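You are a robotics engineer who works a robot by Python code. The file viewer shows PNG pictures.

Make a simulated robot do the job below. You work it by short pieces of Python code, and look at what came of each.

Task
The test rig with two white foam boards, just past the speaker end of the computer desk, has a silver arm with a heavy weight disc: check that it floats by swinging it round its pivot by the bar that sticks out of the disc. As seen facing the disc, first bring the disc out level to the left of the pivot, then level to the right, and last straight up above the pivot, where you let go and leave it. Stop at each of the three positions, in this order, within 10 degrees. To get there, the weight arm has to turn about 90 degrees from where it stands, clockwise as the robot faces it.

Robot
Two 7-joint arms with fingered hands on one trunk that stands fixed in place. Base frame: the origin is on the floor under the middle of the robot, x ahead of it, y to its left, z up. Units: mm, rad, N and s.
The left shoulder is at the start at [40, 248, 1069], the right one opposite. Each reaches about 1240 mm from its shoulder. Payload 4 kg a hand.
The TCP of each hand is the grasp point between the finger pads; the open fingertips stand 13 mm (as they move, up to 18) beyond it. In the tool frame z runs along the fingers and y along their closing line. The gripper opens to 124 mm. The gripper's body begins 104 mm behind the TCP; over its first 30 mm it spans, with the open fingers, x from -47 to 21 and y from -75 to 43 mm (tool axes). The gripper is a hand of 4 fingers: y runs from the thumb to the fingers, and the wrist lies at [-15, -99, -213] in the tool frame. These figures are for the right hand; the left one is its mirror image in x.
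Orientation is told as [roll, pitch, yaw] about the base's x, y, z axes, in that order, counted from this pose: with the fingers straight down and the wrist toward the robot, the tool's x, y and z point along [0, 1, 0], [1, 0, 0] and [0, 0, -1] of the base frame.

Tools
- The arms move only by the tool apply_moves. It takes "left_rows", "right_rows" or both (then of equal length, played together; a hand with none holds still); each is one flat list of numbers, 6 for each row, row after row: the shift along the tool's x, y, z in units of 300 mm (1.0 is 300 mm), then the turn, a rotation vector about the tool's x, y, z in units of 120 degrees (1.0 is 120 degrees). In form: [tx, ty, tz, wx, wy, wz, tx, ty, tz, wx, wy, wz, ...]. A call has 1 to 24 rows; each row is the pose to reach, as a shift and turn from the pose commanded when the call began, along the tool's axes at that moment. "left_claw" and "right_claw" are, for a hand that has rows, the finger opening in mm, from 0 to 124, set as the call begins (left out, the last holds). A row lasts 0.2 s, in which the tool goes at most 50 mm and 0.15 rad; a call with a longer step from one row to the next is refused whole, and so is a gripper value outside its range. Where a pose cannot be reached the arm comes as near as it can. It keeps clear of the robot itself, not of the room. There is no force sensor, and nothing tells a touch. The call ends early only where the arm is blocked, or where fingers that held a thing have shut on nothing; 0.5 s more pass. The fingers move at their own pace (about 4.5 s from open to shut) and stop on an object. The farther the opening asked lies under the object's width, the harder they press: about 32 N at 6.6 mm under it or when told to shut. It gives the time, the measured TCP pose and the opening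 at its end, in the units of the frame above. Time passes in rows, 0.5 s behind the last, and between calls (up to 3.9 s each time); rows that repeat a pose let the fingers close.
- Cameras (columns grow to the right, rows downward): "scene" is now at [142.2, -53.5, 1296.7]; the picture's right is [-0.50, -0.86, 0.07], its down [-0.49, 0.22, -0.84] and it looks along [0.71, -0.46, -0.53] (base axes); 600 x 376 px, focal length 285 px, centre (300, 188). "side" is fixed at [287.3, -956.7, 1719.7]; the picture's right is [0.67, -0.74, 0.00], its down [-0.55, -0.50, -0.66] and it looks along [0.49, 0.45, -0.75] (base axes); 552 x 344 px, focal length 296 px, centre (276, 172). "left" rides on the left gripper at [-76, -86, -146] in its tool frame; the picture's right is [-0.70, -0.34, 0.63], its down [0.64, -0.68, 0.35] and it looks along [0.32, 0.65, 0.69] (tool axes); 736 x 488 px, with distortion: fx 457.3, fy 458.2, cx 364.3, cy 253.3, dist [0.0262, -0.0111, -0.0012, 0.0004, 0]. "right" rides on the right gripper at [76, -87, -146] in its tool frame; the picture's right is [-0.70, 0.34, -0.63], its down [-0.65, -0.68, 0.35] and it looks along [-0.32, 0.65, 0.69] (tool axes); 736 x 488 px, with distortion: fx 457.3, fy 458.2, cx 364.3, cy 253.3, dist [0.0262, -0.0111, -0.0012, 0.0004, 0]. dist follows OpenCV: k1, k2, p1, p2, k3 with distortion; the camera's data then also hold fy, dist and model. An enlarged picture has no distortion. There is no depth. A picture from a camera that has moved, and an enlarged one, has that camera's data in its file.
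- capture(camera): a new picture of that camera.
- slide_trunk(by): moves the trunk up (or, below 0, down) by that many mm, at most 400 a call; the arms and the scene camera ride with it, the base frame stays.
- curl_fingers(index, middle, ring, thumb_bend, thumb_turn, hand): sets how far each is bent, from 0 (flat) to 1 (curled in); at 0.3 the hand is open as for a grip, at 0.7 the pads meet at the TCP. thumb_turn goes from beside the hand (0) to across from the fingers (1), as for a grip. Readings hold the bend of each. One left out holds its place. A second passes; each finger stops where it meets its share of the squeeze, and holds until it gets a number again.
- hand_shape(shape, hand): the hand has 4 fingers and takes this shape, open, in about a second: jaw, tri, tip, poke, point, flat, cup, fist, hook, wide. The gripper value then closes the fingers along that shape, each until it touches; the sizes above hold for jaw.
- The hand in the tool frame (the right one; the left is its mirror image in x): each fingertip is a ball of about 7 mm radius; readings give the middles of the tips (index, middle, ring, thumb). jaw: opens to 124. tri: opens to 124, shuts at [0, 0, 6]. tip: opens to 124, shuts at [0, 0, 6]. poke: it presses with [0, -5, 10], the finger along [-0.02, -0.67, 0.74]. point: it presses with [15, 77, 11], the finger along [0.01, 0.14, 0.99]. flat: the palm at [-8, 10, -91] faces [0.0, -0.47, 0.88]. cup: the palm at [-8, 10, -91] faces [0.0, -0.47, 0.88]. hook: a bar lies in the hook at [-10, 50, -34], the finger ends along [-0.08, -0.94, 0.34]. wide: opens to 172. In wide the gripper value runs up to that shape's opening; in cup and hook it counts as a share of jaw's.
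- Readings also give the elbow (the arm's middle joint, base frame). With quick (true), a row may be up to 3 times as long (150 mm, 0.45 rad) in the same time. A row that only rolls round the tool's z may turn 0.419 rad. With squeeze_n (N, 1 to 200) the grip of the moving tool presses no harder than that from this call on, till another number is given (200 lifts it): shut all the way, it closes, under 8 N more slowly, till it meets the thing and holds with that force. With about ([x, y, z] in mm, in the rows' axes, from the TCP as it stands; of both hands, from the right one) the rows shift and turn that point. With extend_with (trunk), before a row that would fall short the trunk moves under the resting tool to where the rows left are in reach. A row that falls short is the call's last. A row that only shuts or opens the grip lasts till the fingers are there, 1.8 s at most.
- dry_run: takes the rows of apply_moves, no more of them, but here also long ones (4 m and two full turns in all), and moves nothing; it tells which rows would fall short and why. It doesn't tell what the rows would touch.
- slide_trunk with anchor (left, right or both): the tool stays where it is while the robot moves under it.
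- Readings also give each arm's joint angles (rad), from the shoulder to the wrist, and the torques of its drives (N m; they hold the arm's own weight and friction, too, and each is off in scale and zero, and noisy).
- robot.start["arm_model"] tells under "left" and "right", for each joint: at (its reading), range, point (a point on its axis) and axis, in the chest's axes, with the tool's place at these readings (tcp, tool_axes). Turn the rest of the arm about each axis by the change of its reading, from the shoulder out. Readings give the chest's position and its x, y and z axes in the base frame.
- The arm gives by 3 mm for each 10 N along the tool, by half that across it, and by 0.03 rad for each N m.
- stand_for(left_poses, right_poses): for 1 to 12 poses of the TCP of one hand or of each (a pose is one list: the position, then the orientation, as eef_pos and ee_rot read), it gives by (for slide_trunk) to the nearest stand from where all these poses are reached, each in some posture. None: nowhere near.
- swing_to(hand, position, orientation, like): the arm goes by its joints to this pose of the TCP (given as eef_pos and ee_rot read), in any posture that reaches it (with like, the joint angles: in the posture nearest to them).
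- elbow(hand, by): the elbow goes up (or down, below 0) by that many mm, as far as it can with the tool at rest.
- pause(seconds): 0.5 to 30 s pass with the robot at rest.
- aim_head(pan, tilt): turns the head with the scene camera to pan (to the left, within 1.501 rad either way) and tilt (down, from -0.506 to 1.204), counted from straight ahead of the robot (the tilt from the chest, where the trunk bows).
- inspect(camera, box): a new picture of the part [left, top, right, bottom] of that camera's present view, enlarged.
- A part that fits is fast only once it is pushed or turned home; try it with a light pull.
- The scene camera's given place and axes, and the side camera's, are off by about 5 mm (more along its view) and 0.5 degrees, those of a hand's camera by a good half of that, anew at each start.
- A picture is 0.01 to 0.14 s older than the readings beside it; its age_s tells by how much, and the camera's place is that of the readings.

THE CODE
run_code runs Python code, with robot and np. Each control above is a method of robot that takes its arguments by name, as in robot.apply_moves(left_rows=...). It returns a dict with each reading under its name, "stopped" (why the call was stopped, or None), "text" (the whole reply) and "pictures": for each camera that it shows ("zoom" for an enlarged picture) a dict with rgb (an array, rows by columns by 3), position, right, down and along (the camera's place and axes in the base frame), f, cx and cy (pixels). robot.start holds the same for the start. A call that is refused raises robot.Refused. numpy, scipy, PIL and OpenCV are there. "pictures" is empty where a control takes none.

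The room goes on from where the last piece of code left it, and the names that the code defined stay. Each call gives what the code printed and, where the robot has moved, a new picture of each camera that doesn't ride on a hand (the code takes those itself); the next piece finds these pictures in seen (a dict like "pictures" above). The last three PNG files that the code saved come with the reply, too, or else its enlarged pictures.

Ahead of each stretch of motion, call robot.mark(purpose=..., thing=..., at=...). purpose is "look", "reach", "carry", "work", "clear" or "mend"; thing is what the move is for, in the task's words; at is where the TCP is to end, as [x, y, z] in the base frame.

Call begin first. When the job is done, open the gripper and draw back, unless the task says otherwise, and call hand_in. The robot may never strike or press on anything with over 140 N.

Request:
begin()

```text
The code runs in /workdir/runs/start0.
time: 0.0
left_eef_pos: [908.7, -1.8, 1218.8]
left_ee_rot: [0.003, 0.0, 0.0]
left_finger_gap: 123.6
left_shape: jaw
left_bend: [0.3, 0.3, 0.3, 0.3, 0.98]
left_fingertips: [[-8.2, 68.4, 5.2], [8.9, 69.3, 4.2], [25.3, 70.2, -0.3], [-0.3, -68.4, 1.4]]
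left_joint angles: [1.71, 0.054, -0.628, 1.155, 0.55, -1.901, 0.578]
left_joint torques: [47.99, -1.98, 9.09, 2.36, -0.43, 0.59, 0.43]
left_elbow: [557.6, 256.8, 1093.8]
right_eef_pos: [490.4, -541.0, 1198.7]
right_ee_rot: [0.003, 0.001, 0.001]
right_finger_gap: 123.7
right_shape: jaw
right_bend: [0.3, 0.3, 0.3, 0.3, 0.98]
right_fingertips: [[7.7, 69.6, 5.6], [-9.0, 69.5, 4.2], [-26.1, 70.1, 0.2], [-0.2, -69.7, 1.1]]
right_joint angles: [0.688, 2.066, -0.08, 2.063, 1.937, -1.183, 0.426]
right_joint torques: [4.53, 22.98, 19.86, -7.88, -0.18, 0.79, -0.18]
right_elbow: [-55.7, -707.8, 1299.4]
trunk travel left (down, up): [-232.0, 246.0]
chest position: [5.8, -4.4, 1072.6]
chest axes: [[0.9888, 0.0008, -0.1492], [-0.0002, 1.0, 0.0038], [0.1492, -0.0037, 0.9888]]
head pan, tilt: [-0.536, 0.433]
at 0 s; pictures: scene, side
```

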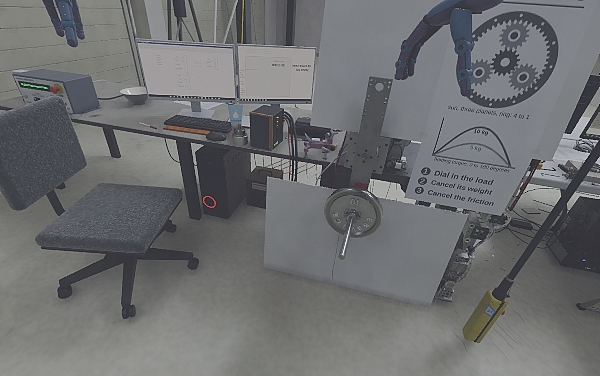

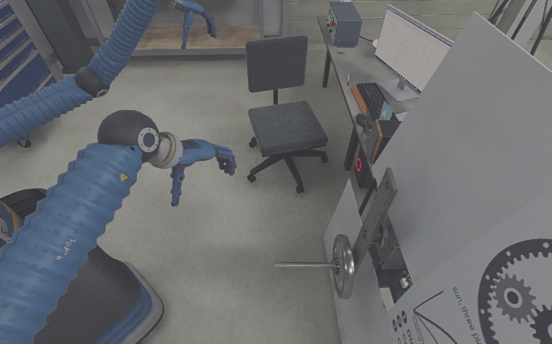

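```python
from PIL import Image
import json
print(robot.start.keys())
print(json.dumps(robot.start['arm_model'], default=lambda o: np.asarray(o).tolist()))
P={}
r=robot.inspect(camera='scene', box=[290,60,440,280]); P['s1']=r['pictures']['zoom']
r=robot.inspect(camera='side', box=[260,150,440,330]); P['d1']=r['pictures']['zoom']
r=robot.capture(camera='right'); P['r1']=r['pictures']['right']
for k in P:
    Image.fromarray(P[k]['rgb']).save(k+'.png')
    print(k,{a:b for a,b in P[k].items() if a!='rgb'},P[k]['rgb'].shape)
```

```text
dict_keys(['stopped', 'text', 'time', 'left_eef_pos', 'left_ee_rot', 'left_finger_gap', 'left_shape', 'left_bend', 'left_fingertips', 'left_joint angles', 'left_joint torques', 'left_elbow', 'right_eef_pos', 'right_ee_rot', 'right_finger_gap', 'right_shape', 'right_bend', 'right_fingertips', 'right_joint angles', 'right_joint torques', 'right_elbow', 'trunk travel left (down, up)', 'chest position', 'chest axes', 'head pan, tilt', 'pictures', 'arm_model'])
{"left": {"at": [1.71095, 0.0548, -0.62814, 1.15558, 0.54978, -1.89997, 0.57788], "range": [[-1.15192, 2.96706], [-0.40143, 2.56563], [-2.56563, 2.56563], [0.03491, 2.51327], [-2.86234, 2.86234], [-2.00713, 2.00713], [-3.00197, 3.00197]], "point": [[35.1, 166.8, 0.9], [35.1, 252.1, 0.5], [189.3, 260.7, 23.0], [545.8, 259.2, 104.8], [629.4, 191.0, 220.1], [734.1, 23.9, 480.2], [773.5, 23.7, 441.8]], "axis": [[-0.0006, -1.0, 0.0038], [-0.1441, 0.0038, 0.9896], [-0.9881, -0.0547, -0.1437], [0.128, -0.8102, -0.572], [-0.3207, 0.512, -0.7969], [-0.3812, -0.8399, -0.3863], [-0.7169, 0.0047, 0.6972]], "slides": [false, false, false, false, false, false, false], "tcp": [864.6, 7.6, 284.7], "tool_axes": [[0.0004, 1.0, -0.0064], [0.9882, 0.0005, 0.153], [0.153, -0.0063, -0.9882]]}, "right": {"at":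 [0.68679, 2.0663, -0.07976, 2.06385, 1.93662, -1.18246, 0.42569], "range": [[-1.15192, 2.96706], [-0.40143, 2.56563], [-2.56563, 2.56563], [0.03491, 2.51327], [-2.86234, 2.86234], [-2.00713, 2.00713], [-3.00197, 3.00197]], "point": [[34.9, -158.7, 2.1], [34.8, -244.0, 2.4], [-12.5, -381.0, 60.1], [-93.3, -702.0, 215.9], [43.0, -671.9, 289.7], [323.6, -546.7, 399.8], [363.0, -547.0, 361.4]], "axis": [[-0.0006, -1.0, 0.0038], [-0.7704, -0.002, -0.6375], [-0.3036, -0.8782, 0.3696], [-0.4974, 0.4769, 0.7247], [0.8596, 0.3838, 0.3374], [0.2873, -0.909, 0.3019], [0.7166, -0.0052, -0.6975]], "slides": [false, false, false, false, false, false, false], "tcp": [454.0, -533.1, 204.1], "tool_axes": [[0.0008, 1.0, -0.0066], [0.9883, 0.0002, 0.1525], [0.1525, -0.0066, -0.9883]]}}
s1 {'position': array([ 142.2,  -53.5, 1296.7]), 'right': array([-0.5043, -0.8605,  0.0728]), 'down': array([-0.4922,  0.2171, -0.843 ]), 'along': array([ 0.7095, -0.4609, -0.533 ]), 'f': 487.8, 'cx': 188.9, 'cy': 218.8, 'age_s': 0.101} (376, 600, 3)
d1 {'position': array([ 287.3, -956.7, 1719.7]), 'right': array([ 0.6735, -0.7392,  0.    ]), 'down': array([-0.5526, -0.5035, -0.6642]), 'along': array([ 0.491 ,  0.4473, -0.7476]), 'f': 564.8, 'cx': 134.6, 'cy': 42.0, 'age_s': 0.102} (344, 552, 3)
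r1 {'position': array([ 403.7, -465.4, 1345.8]), 'right': array([ 0.3385, -0.6963,  0.6329]), 'down': array([-0.6812, -0.6454, -0.3457]), 'along': array([ 0.6491, -0.3142, -0.6928]), 'f': 457.3, 'cx': 364.3, 'cy': 253.3, 'fy': 458.2, 'dist': array([ 0.0262, -0.0111, -0.0012,  0.0004,  0.    ]), 'model': 'radial', 'age_s': 0.09} (488, 736, 3)
at 0 s; pictures: s1.png, d1.png, r1.png
```

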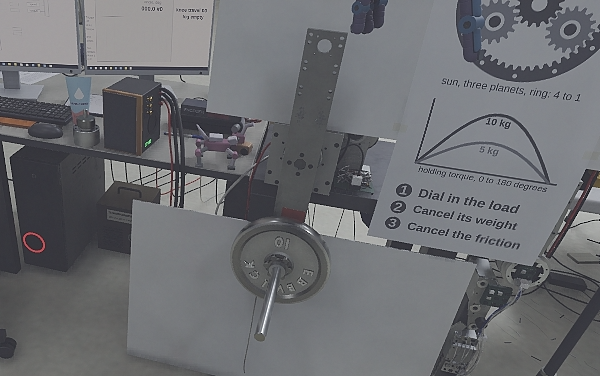

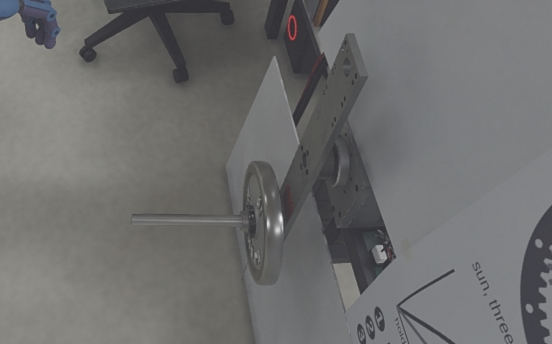

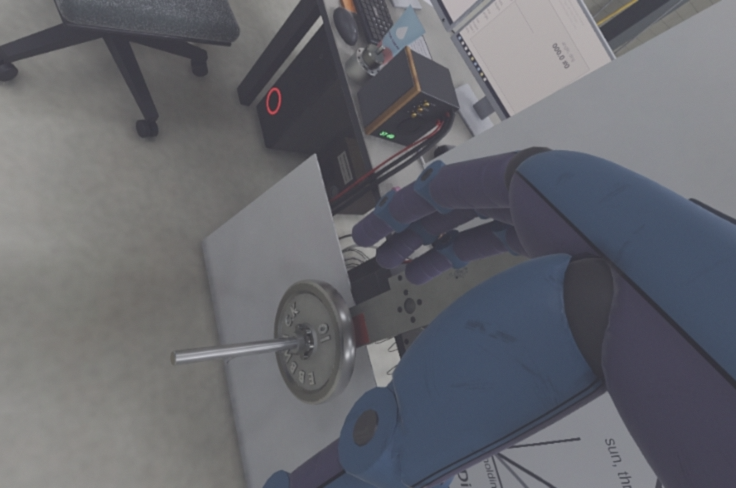

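```python
def Z(name,cam,box):
    r=robot.inspect(camera=cam, box=box); P[name]=r['pictures']['zoom']
    im=Image.fromarray(P[name]['rgb']); im=im.resize((im.width*2,im.height*2),Image.BICUBIC); im.save(name+'.png')
    print(name,{a:b for a,b in P[name].items() if a!='rgb'},P[name]['rgb'].shape)
Z('s2','scene',[310,185,400,265])
Z('d2','side',[268,228,368,303])
Z('r2','right',[160,240,440,420])
```

```text
s2 {'position': array([ 142.2,  -53.5, 1296.7]), 'right': array([-0.5043, -0.8605,  0.0728]), 'down': array([-0.4922,  0.2171, -0.843 ]), 'along': array([ 0.7095, -0.4609, -0.533 ]), 'f': 1341.3, 'cx': 41.5, 'cy': 14.1, 'age_s': 0.101} (376, 600, 3)
d2 {'position': array([ 287.3, -956.7, 1719.7]), 'right': array([ 0.6735, -0.7392,  0.    ]), 'down': array([-0.5526, -0.5035, -0.6642]), 'along': array([ 0.491 ,  0.4473, -0.7476]), 'f': 1355.6, 'cx': 83.4, 'cy': -256.9, 'age_s': 0.102} (344, 552, 3)
r2 {'position': array([ 403.7, -465.4, 1345.8]), 'right': array([ 0.3385, -0.6963,  0.6329]), 'down': array([-0.6812, -0.6454, -0.3457]), 'along': array([ 0.6491, -0.3142, -0.6928]), 'f': 1206.4, 'cx': 536.5, 'cy': 41.7, 'age_s': 0.09} (486, 736, 3)
at 0 s; pictures: s2.png, d2.png, r2.png
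```

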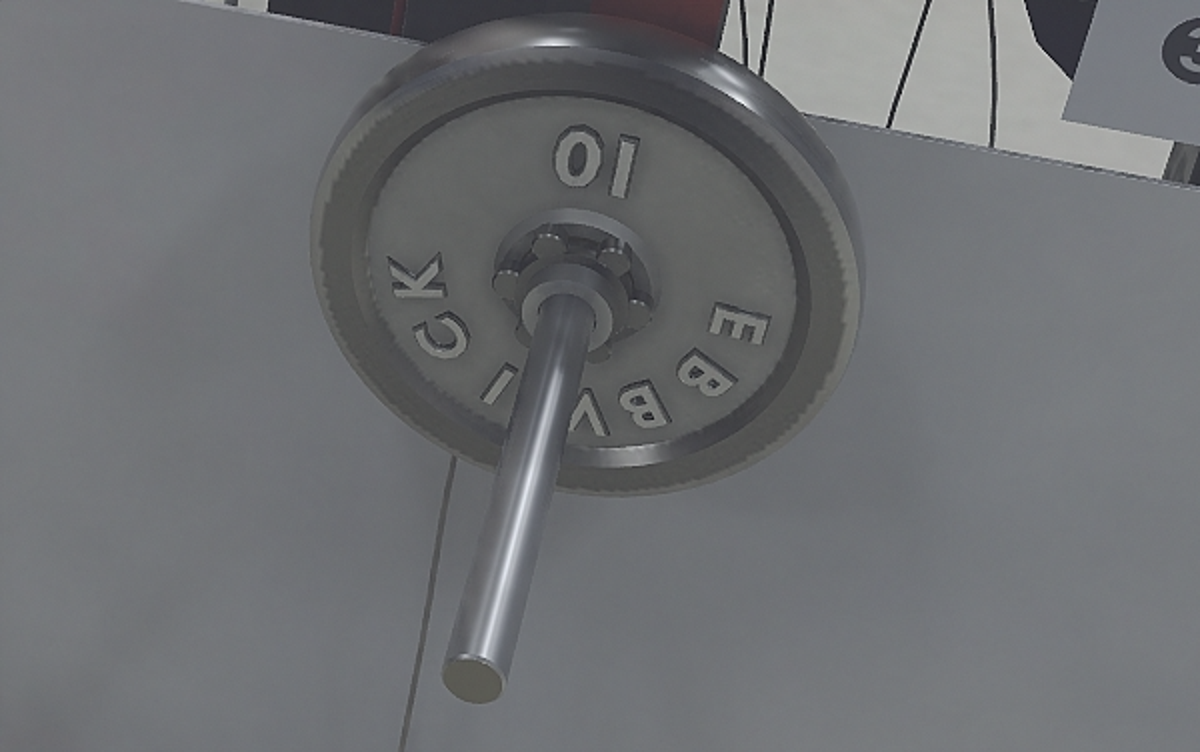

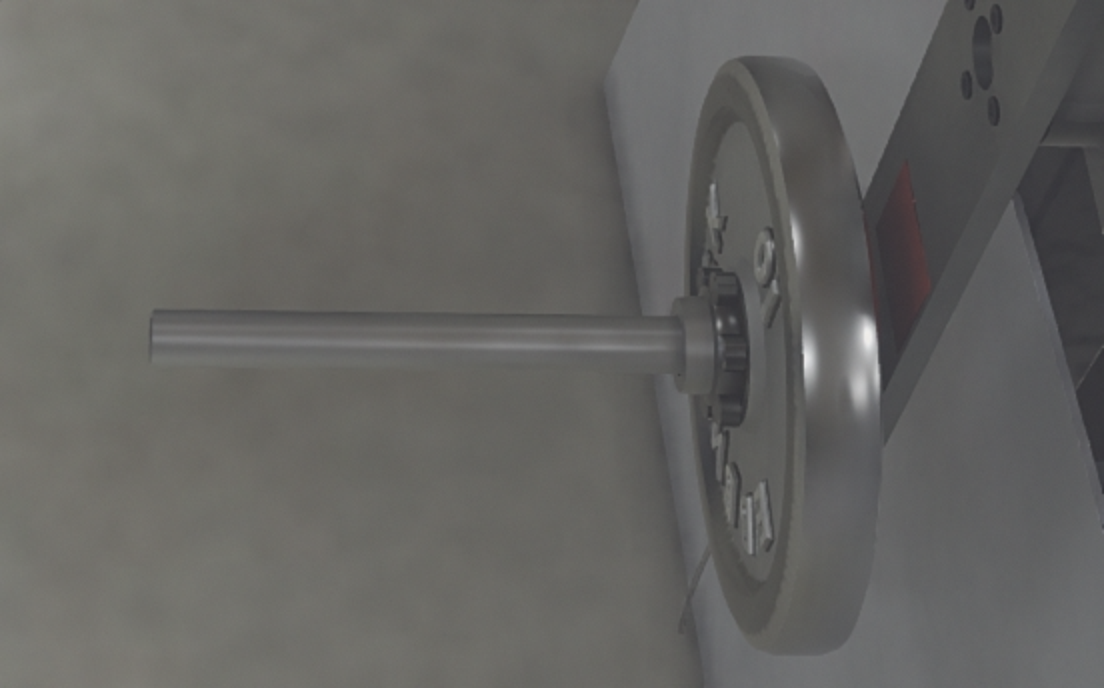

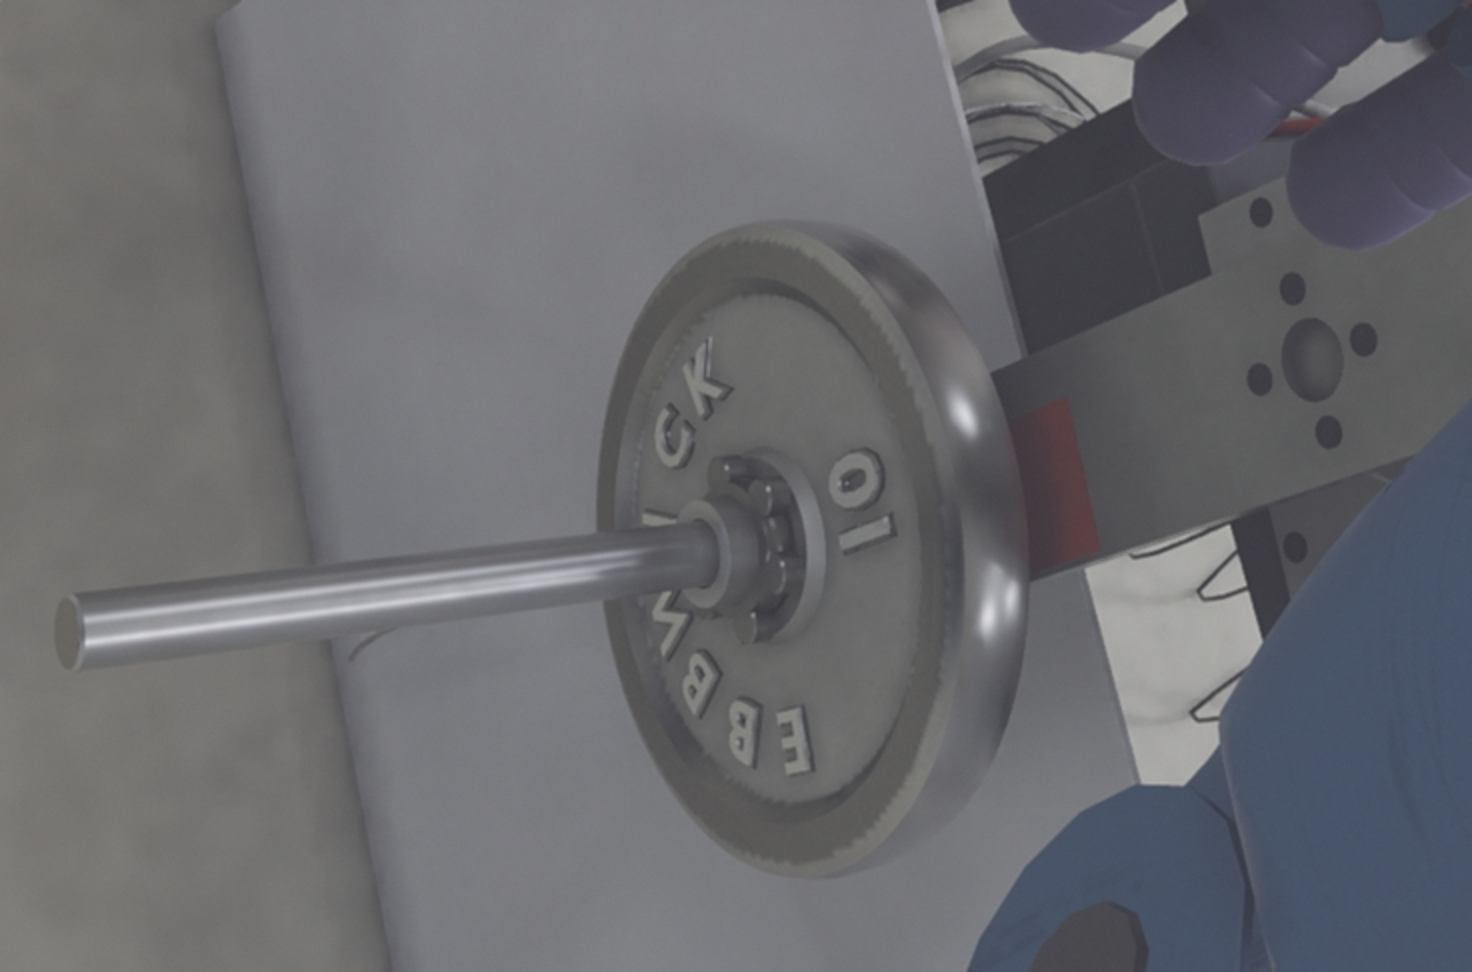

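```python
Z('s3','scene',[310,70,420,190])
Z('d3','side',[335,160,425,260])
r=robot.capture(camera='left'); P['l1']=r['pictures']['left']; Image.fromarray(P['l1']['rgb']).save('l1.png')
```

```text
s3 {'position': array([ 142.2,  -53.5, 1296.7]), 'right': array([-0.5043, -0.8605,  0.0728]), 'down': array([-0.4922,  0.2171, -0.843 ]), 'along': array([ 0.7095, -0.4609, -0.533 ]), 'f': 894.2, 'cx': 96.3, 'cy': 369.7, 'age_s': 0.101} (376, 600, 3)
d3 {'position': array([ 287.3, -956.7, 1719.7]), 'right': array([ 0.6735, -0.7392,  0.    ]), 'down': array([-0.5526, -0.5035, -0.6642]), 'along': array([ 0.491 ,  0.4473, -0.7476]), 'f': 1016.7, 'cx': -81.8, 'cy': 41.3, 'age_s': 0.102} (344, 552, 3)
at 0 s; pictures: s3.png, d3.png, l1.png
```

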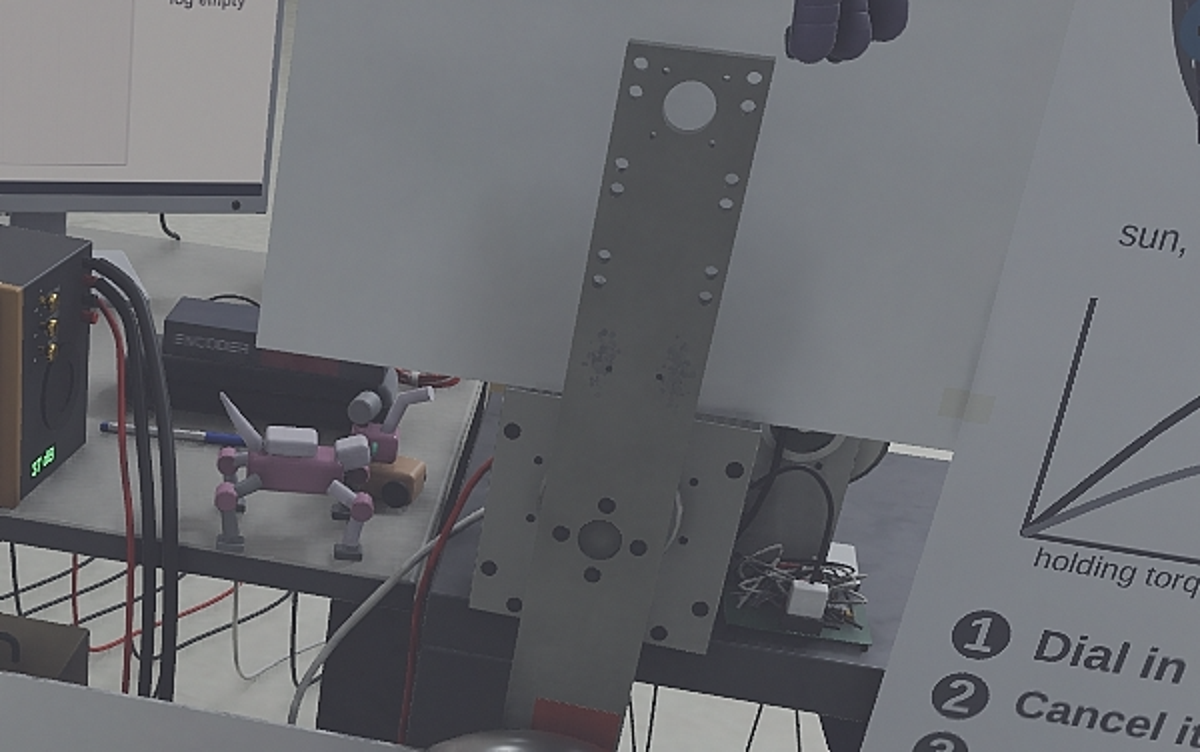

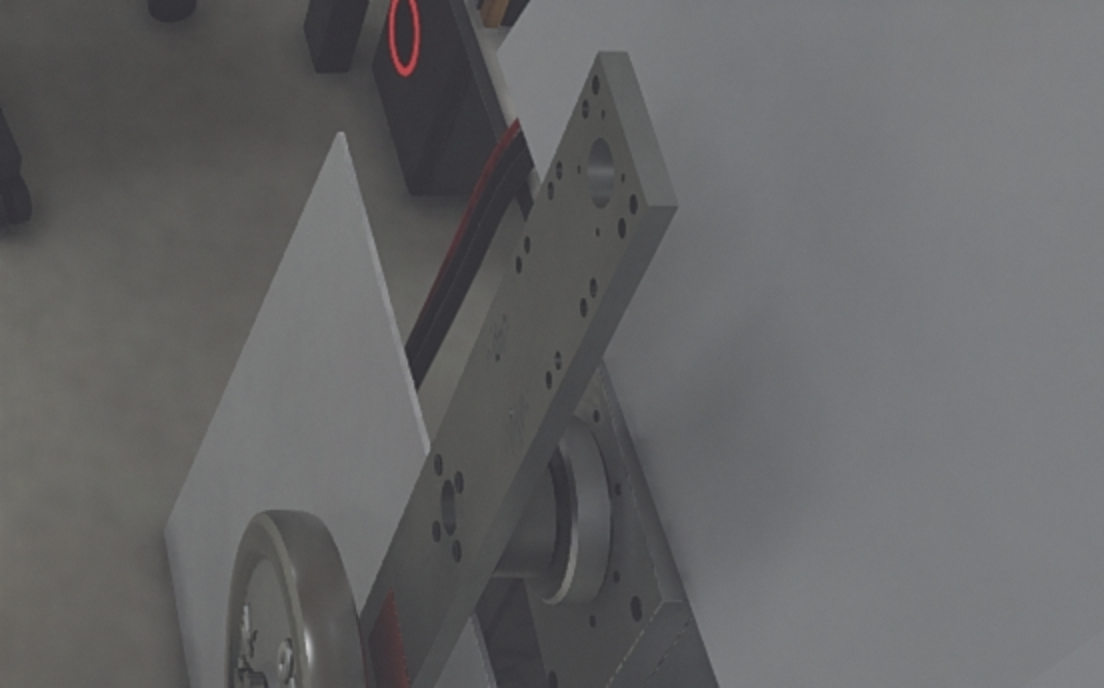

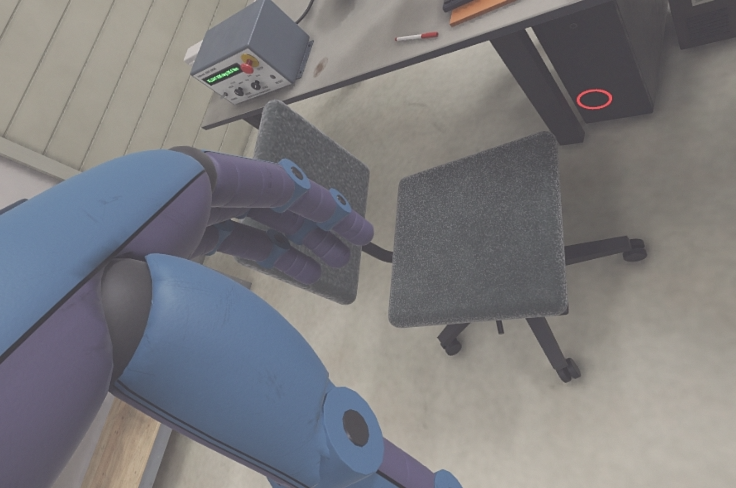

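```python
def ray(name,u,v,s=2):
    p=P[name]; u=(u+0.5)/s-0.5; v=(v+0.5)/s-0.5
    d=p['along']+p['right']*(u-p['cx'])/p['f']+p['down']*(v-p['cy'])/p.get('fy',p['f'])
    return np.array(p['position'],float), d/np.linalg.norm(d)
def tri(obs):
    A=np.zeros((3,3));b=np.zeros(3);R=[ray(*o) for o in obs]
    for o,d in R:
        M=np.eye(3)-np.outer(d,d);A+=M;b+=M@o
    x=np.linalg.solve(A,b)
    return x,[round(float(np.linalg.norm(np.cross(x-o,d))),1) for o,d in R]
def proj(name,x,s=2):
    p=P[name];d=np.asarray(x)-p['position'];z=d@p['along']
    u=p['cx']+p['f']*(d@p['right'])/z; v=p['cy']+p.get('fy',p['f'])*(d@p['down'])/z
    return np.array([(u+.5)*s-.5,(v+.5)*s-.5])
OBS={
'tip':[('s2',473,680),('d2',150,337),('r2',67,632)],
'collar':[('s2',567,316),('d2',679,345),('r2',699,554)],
'pivot':[('s3',600,540),('d2',982,53),('r2',1312,360)],
'h_up':[('s3',607,506),('d3',459,482),('r2',1363,340)],
'h_dn':[('s3',592,575),('d2',966,85),('r2',1260,379)],
'h_l':[('s3',561,533),('d3',438,465),('r2',1292,289)],
'h_r':[('s3',638,548),('d2',993,111),('r2',1328,432)],
'top_l':[('s3',628,42),('d3',599,52)],
'top_r':[('s3',774,59),('d3',648,207)],
'bighole':[('s3',689,105),('d3',600,173)],
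'red_r':[('s3',620,714),('d2',933,289),('r2',1100,548)],
'red_l':[('s3',537,698),('d2',907,161),('r2',1069,399)],
'boardTL':[('s1',133,203,1),('d3',341,132),('r1',316,154,1)],
'boardBL':[('s1',127,352,1),('d3',166,527),('r2',217,24)],
}
X={}
for k,o in OBS.items():
    X[k],e=tri(o);print(k,X[k].round(1),e)
ax=X['collar']-X['tip'];print(np.linalg.norm(ax),ax/np.linalg.norm(ax))
```

```text
tip [ 671.2 -597.2  553.7] [1.4, 1.7, 3.0]
collar [ 830.3 -774.2  552.9] [1.6, 3.2, 2.9]
pivot [ 883.5 -831.5  812.1] [2.4, 4.2, 2.8]
h_up [ 883.8 -831.3  835.9] [2.3, 3.8, 2.7]
h_dn [ 883.4 -831.   787.4] [2.3, 4.2, 2.7]
h_l [ 901.7 -814.6  811.7] [2.5, 4.1, 2.6]
h_r [ 865.2 -847.3  811.9] [2.5, 4.2, 2.9]
top_l [ 915.6 -806.9 1108.4] [3.9, 3.9]
top_r [ 855.5 -859.9 1109.4] [4.9, 4.9]
bighole [ 884.8 -832.8 1080.1] [4.3, 4.3]
red_r [ 856.4 -856.7  690.2] [2.7, 4.6, 3.3]
red_l [ 897.7 -819.   690.1] [1.8, 4.0, 2.6]
boardTL [1259.4 -578.4  569.1] [4.7, 1.5, 5.1]
boardBL [1204.8 -540.    12. ] [0.4, 0.3, 0.2]
237.89929509816096 [ 0.668393   -0.74380088 -0.00332432]
at 0 s; pictures: none, as the robot has not moved
```

```python
from scipy.spatial.transform import Rotation as Rot, Slerp
R0=np.array([[0,1,0],[1,0,0],[0,0,-1.]]).T
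def Rof(rpy): return Rot.from_euler('xyz',rpy).as_matrix()@R0
def rpyof(R): return Rot.from_matrix(R@R0.T).as_euler('xyz')
U=np.array([0,0,1.])
n=np.array([0.670,-0.742,0]);n/=np.linalg.norm(n);L=np.cross(U,n)
print('pivot-tip lateral',(X['pivot']-X['tip'])@L,(X['pivot']-X['collar'])@L,(X['bighole']-X['pivot'])@L)
RAD=259.
Ctip=X['tip']+U*RAD
def e(th): th=np.radians(th); return -U*np.cos(th)+L*np.sin(th)
def rows(poses,p0,Rs):
    out=[]
    for p,R in poses:
        out+=list(Rs.T@(p-p0)/300)+list(Rot.from_matrix(Rs.T@R).as_rotvec()/np.radians(120))
    return [float(v) for v in out]
p0=np.array(robot.start['right_eef_pos']);Rs=Rof(robot.start['right_ee_rot'])
def poseA(th,phi,depth=35):
    y=e(th+phi);return Ctip+RAD*e(th)+n*depth,np.array([np.cross(y,n),y,n]).T
for phi in [0,45,90,135,180,-135,-90,-45]:
    ps=[poseA(0,phi,-60),poseA(0,phi)]+[poseA(t,phi) for t in list(range(18,91,18))+list(range(72,-181,-18))]
    try:
        r=robot.dry_run(right_rows=rows(ps,p0,Rs));print(phi,len(ps),r['text'])
    except robot.Refused as ex: print(phi,'refused',ex)
RB=np.array([-n,L,-U]).T
bt=np.array([-10,12,-75.])
def poseB(th,depth=70,R=RB): return Ctip+RAD*e(th)+n*depth-R@bt,R
ps=[poseB(0,-80),poseB(0)]+[poseB(t) for t in list(range(18,91,18))+list(range(72,-181,-18))]
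r=robot.dry_run(right_rows=rows(ps,p0,Rs));print('B',r)
Z('d4','side',[150,120,250,215])
Z('s4','scene',[380,0,510,110])
Z('d5','side',[160,0,240,60])
```

```text
pivot-tip lateral 0.5415613964898579 1.1124313150569625 0.06295560237171366
0 22 right hand would fall short: row 1, 2, 3, 4, 5, 10, 11, 12, 13, 14, 15 (row 1: joint 1, 2 at its end (1 is at the shoulder); short by 28.0 mm and 0.105 rad; another posture of the arm reaches the last pose; with extend_with the robot looks for a place from which the rows are in reach)
right fingertips at the last pose, as now bent (base frame): [[702.0, -622.0, 1143.0], [689.0, -633.0, 1143.0], [673.0, -641.0, 1144.0], [694.0, -625.0, 1005.0]]
45 22 right hand would fall short: row 18, 19, 20, 21, 22 (row 18: joint 3, 7 at its end (1 is at the shoulder); short by 6.0 mm and 0.454 rad; another posture of the arm reaches the last pose; with extend_with the robot looks for a place from which the rows are in reach)
right fingertips at the last pose, as now bent (base frame): [[664.0, -656.0, 1129.0], [655.0, -664.0, 1117.0], [642.0, -669.0, 1105.0], [730.0, -592.0, 1025.0]]
90 22 every row is in reach
right fingertips at the last pose, as now bent (base frame): [[645.0, -674.0, 1082.0], [645.0, -674.0, 1065.0], [641.0, -671.0, 1048.0], [745.0, -578.0, 1074.0]]
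135 22 every row is in reach
right fingertips at the last pose, as now bent (base frame): [[656.0, -664.0, 1031.0], [665.0, -656.0, 1019.0], [670.0, -645.0, 1006.0], [730.0, -592.0, 1123.0]]
180 22 every row is in reach
right fingertips at the last pose, as now bent (base frame): [[690.0, -633.0, 1005.0], [703.0, -622.0, 1005.0], [712.0, -607.0, 1004.0], [693.0, -624.0, 1143.0]]
-135 22 right hand would fall short: row 5, 6, 8, 9, 10 (row 5: joint 7 at its end (1 is at the shoulder); short by 50.0 mm and 0.227 rad; another posture of the arm reaches the last pose; with extend_with the robot looks for a place from which the rows are in reach)
right fingertips at the last pose, as now bent (base frame): [[728.0, -599.0, 1020.0], [737.0, -591.0, 1032.0], [743.0, -578.0, 1043.0], [657.0, -657.0, 1123.0]]
-90 22 right hand would fall short: row 1, 2, 3, 4, 5, 10, 11, 12, 13 (row 1: joint 7 at its end (1 is at the shoulder); short by 15.0 mm and 0.07 rad; another posture of the arm reaches the last pose; with extend_with the robot looks for a place from which the rows are in reach)
right fingertips at the last pose, as now bent (base frame): [[747.0, -581.0, 1066.0], [747.0, -581.0, 1083.0], [745.0, -577.0, 1100.0], [642.0, -671.0, 1074.0]]
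-45 22 right hand would fall short: row 1, 2, 3, 4, 5, 9, 10, 11, 12, 13, 14, 15, 16, 17 (row 1: joint 1, 2 at its end (1 is at the shoulder); short by 78.0 mm and 0.367 rad; another posture of the arm reaches the last pose; with extend_with the robot looks for a place from which the rows are in reach)
right fingertips at the last pose, as now bent (base frame): [[737.0, -591.0, 1117.0], [728.0, -599.0, 1129.0], [716.0, -603.0, 1142.0], [657.0, -657.0, 1025.0]]
B {'stopped': None, 'text': 'every row is in reach\nright fingertips at the last pose, as now bent (base frame): [[747.0, -599.0, 994.0], [758.0, -611.0, 994.0], [770.0, -623.0, 999.0], [650.0, -697.0, 998.0]]', 'every row is in reach': '', 'right fingertips at the last pose, as now bent (base frame)': [[747.0, -599.0, 994.0], [758.0, -611.0, 994.0], [770.0, -623.0, 999.0], [650.0, -697.0, 998.0]], 'pictures': {}}
d4 {'position': array([ 287.3, -956.7, 1719.7]), 'right': array([ 0.6735, -0.7392,  0.    ]), 'down': array([-0.5526, -0.5035, -0.6642]), 'along': array([ 0.491 ,  0.4473, -0.7476]), 'f': 1070.2, 'cx': 551.2, 'cy': 188.3, 'age_s': 0.102} (344, 552, 3)
s4 {'position': array([ 142.2,  -53.5, 1296.7]), 'right': array([-0.5043, -0.8605,  0.0728]), 'down': array([-0.4922,  0.2171, -0.843 ]), 'along': array([ 0.7095, -0.4609, -0.533 ]), 'f': 975.5, 'cx': -195.6, 'cy': 642.6, 'age_s': 0.101} (376, 600, 3)
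d5 {'position': array([ 287.3, -956.7, 1719.7]), 'right': array([ 0.6735, -0.7392,  0.    ]), 'down': array([-0.5526, -0.5035, -0.6642]), 'along': array([ 0.491 ,  0.4473, -0.7476]), 'f': 1694.5, 'cx': 711.7, 'cy': 986.1, 'age_s': 0.102} (344, 552, 3)
at 0 s; pictures: scene, side, d4.png, s4.png, d5.png
```

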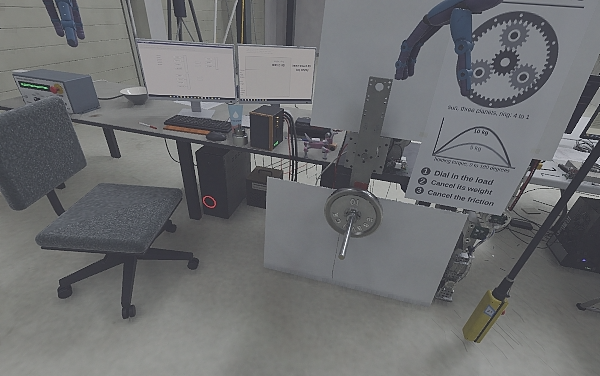

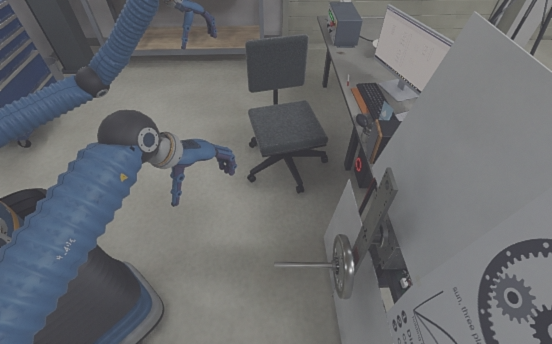

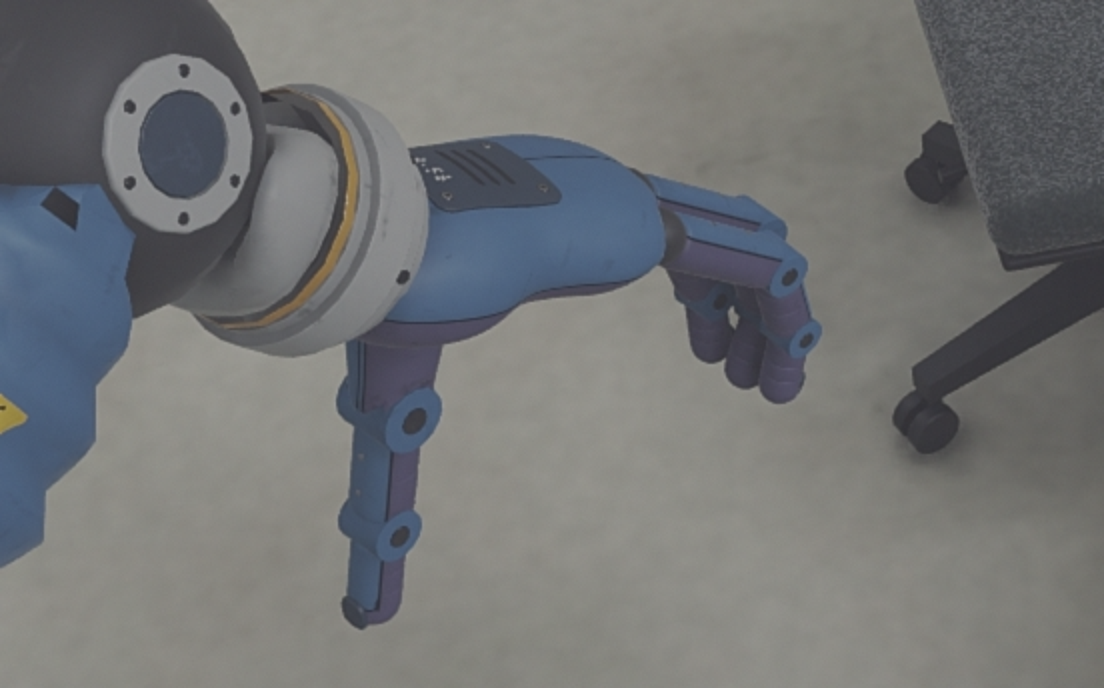

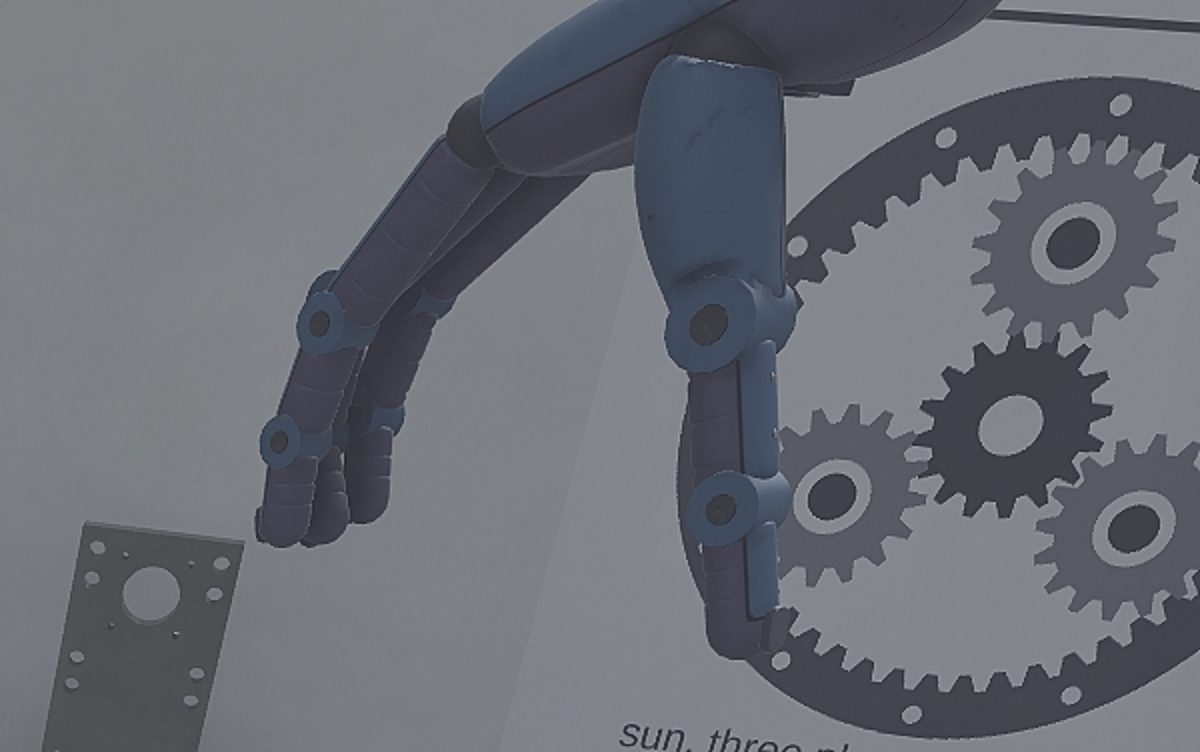

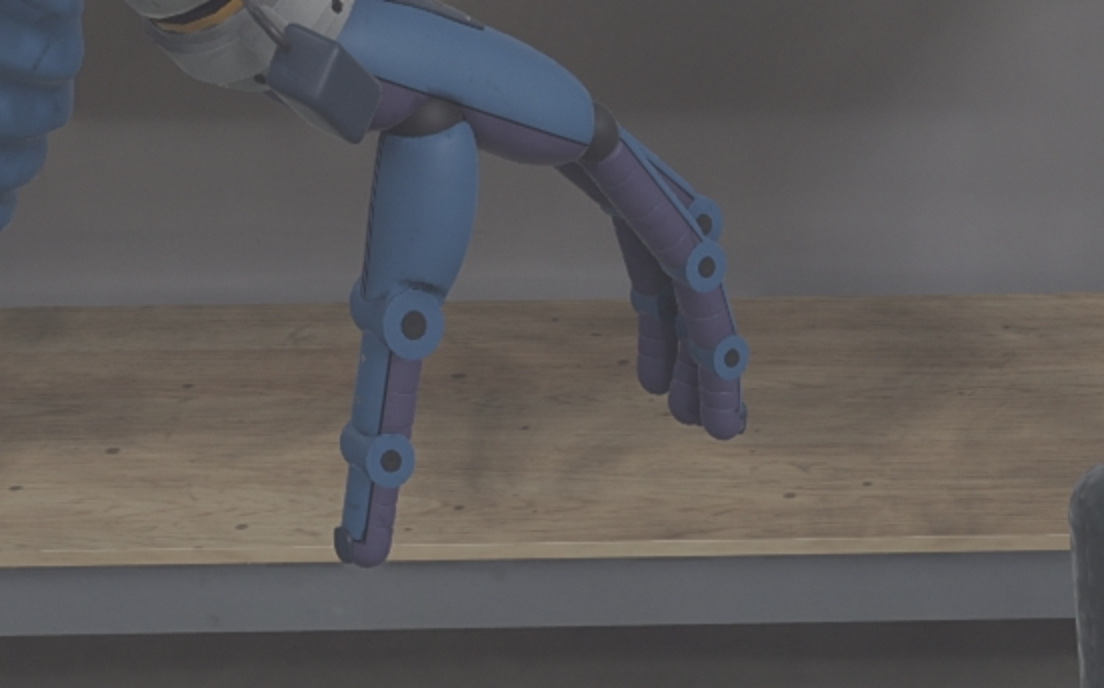

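```python
Z('s5','scene',[440,270,540,360])
Z('s6','scene',[420,90,600,360])
r=robot.capture(camera='side'); P['d0']=r['pictures']['side']; im=Image.fromarray(P['d0']['rgb']); im.resize((im.width*2,im.height*2),Image.BICUBIC).save('d0.png')
P['s0']=robot.capture(camera='scene')['pictures']['scene']
```

```text
s5 {'position': array([ 142.2,  -53.5, 1296.7]), 'right': array([-0.5043, -0.8605,  0.0728]), 'down': array([-0.4922,  0.2171, -0.843 ]), 'along': array([ 0.7095, -0.4609, -0.533 ]), 'f': 1192.3, 'cx': -493.8, 'cy': -342.6, 'age_s': 0.101} (376, 600, 3)
s6 {'position': array([ 142.2,  -53.5, 1296.7]), 'right': array([-0.5043, -0.8605,  0.0728]), 'down': array([-0.4922,  0.2171, -0.843 ]), 'along': array([ 0.7095, -0.4609, -0.533 ]), 'f': 397.4, 'cx': 182.2, 'cy': 136.5, 'age_s': 0.101} (376, 600, 3)
at 0 s; pictures: s5.png, s6.png, d0.png
```

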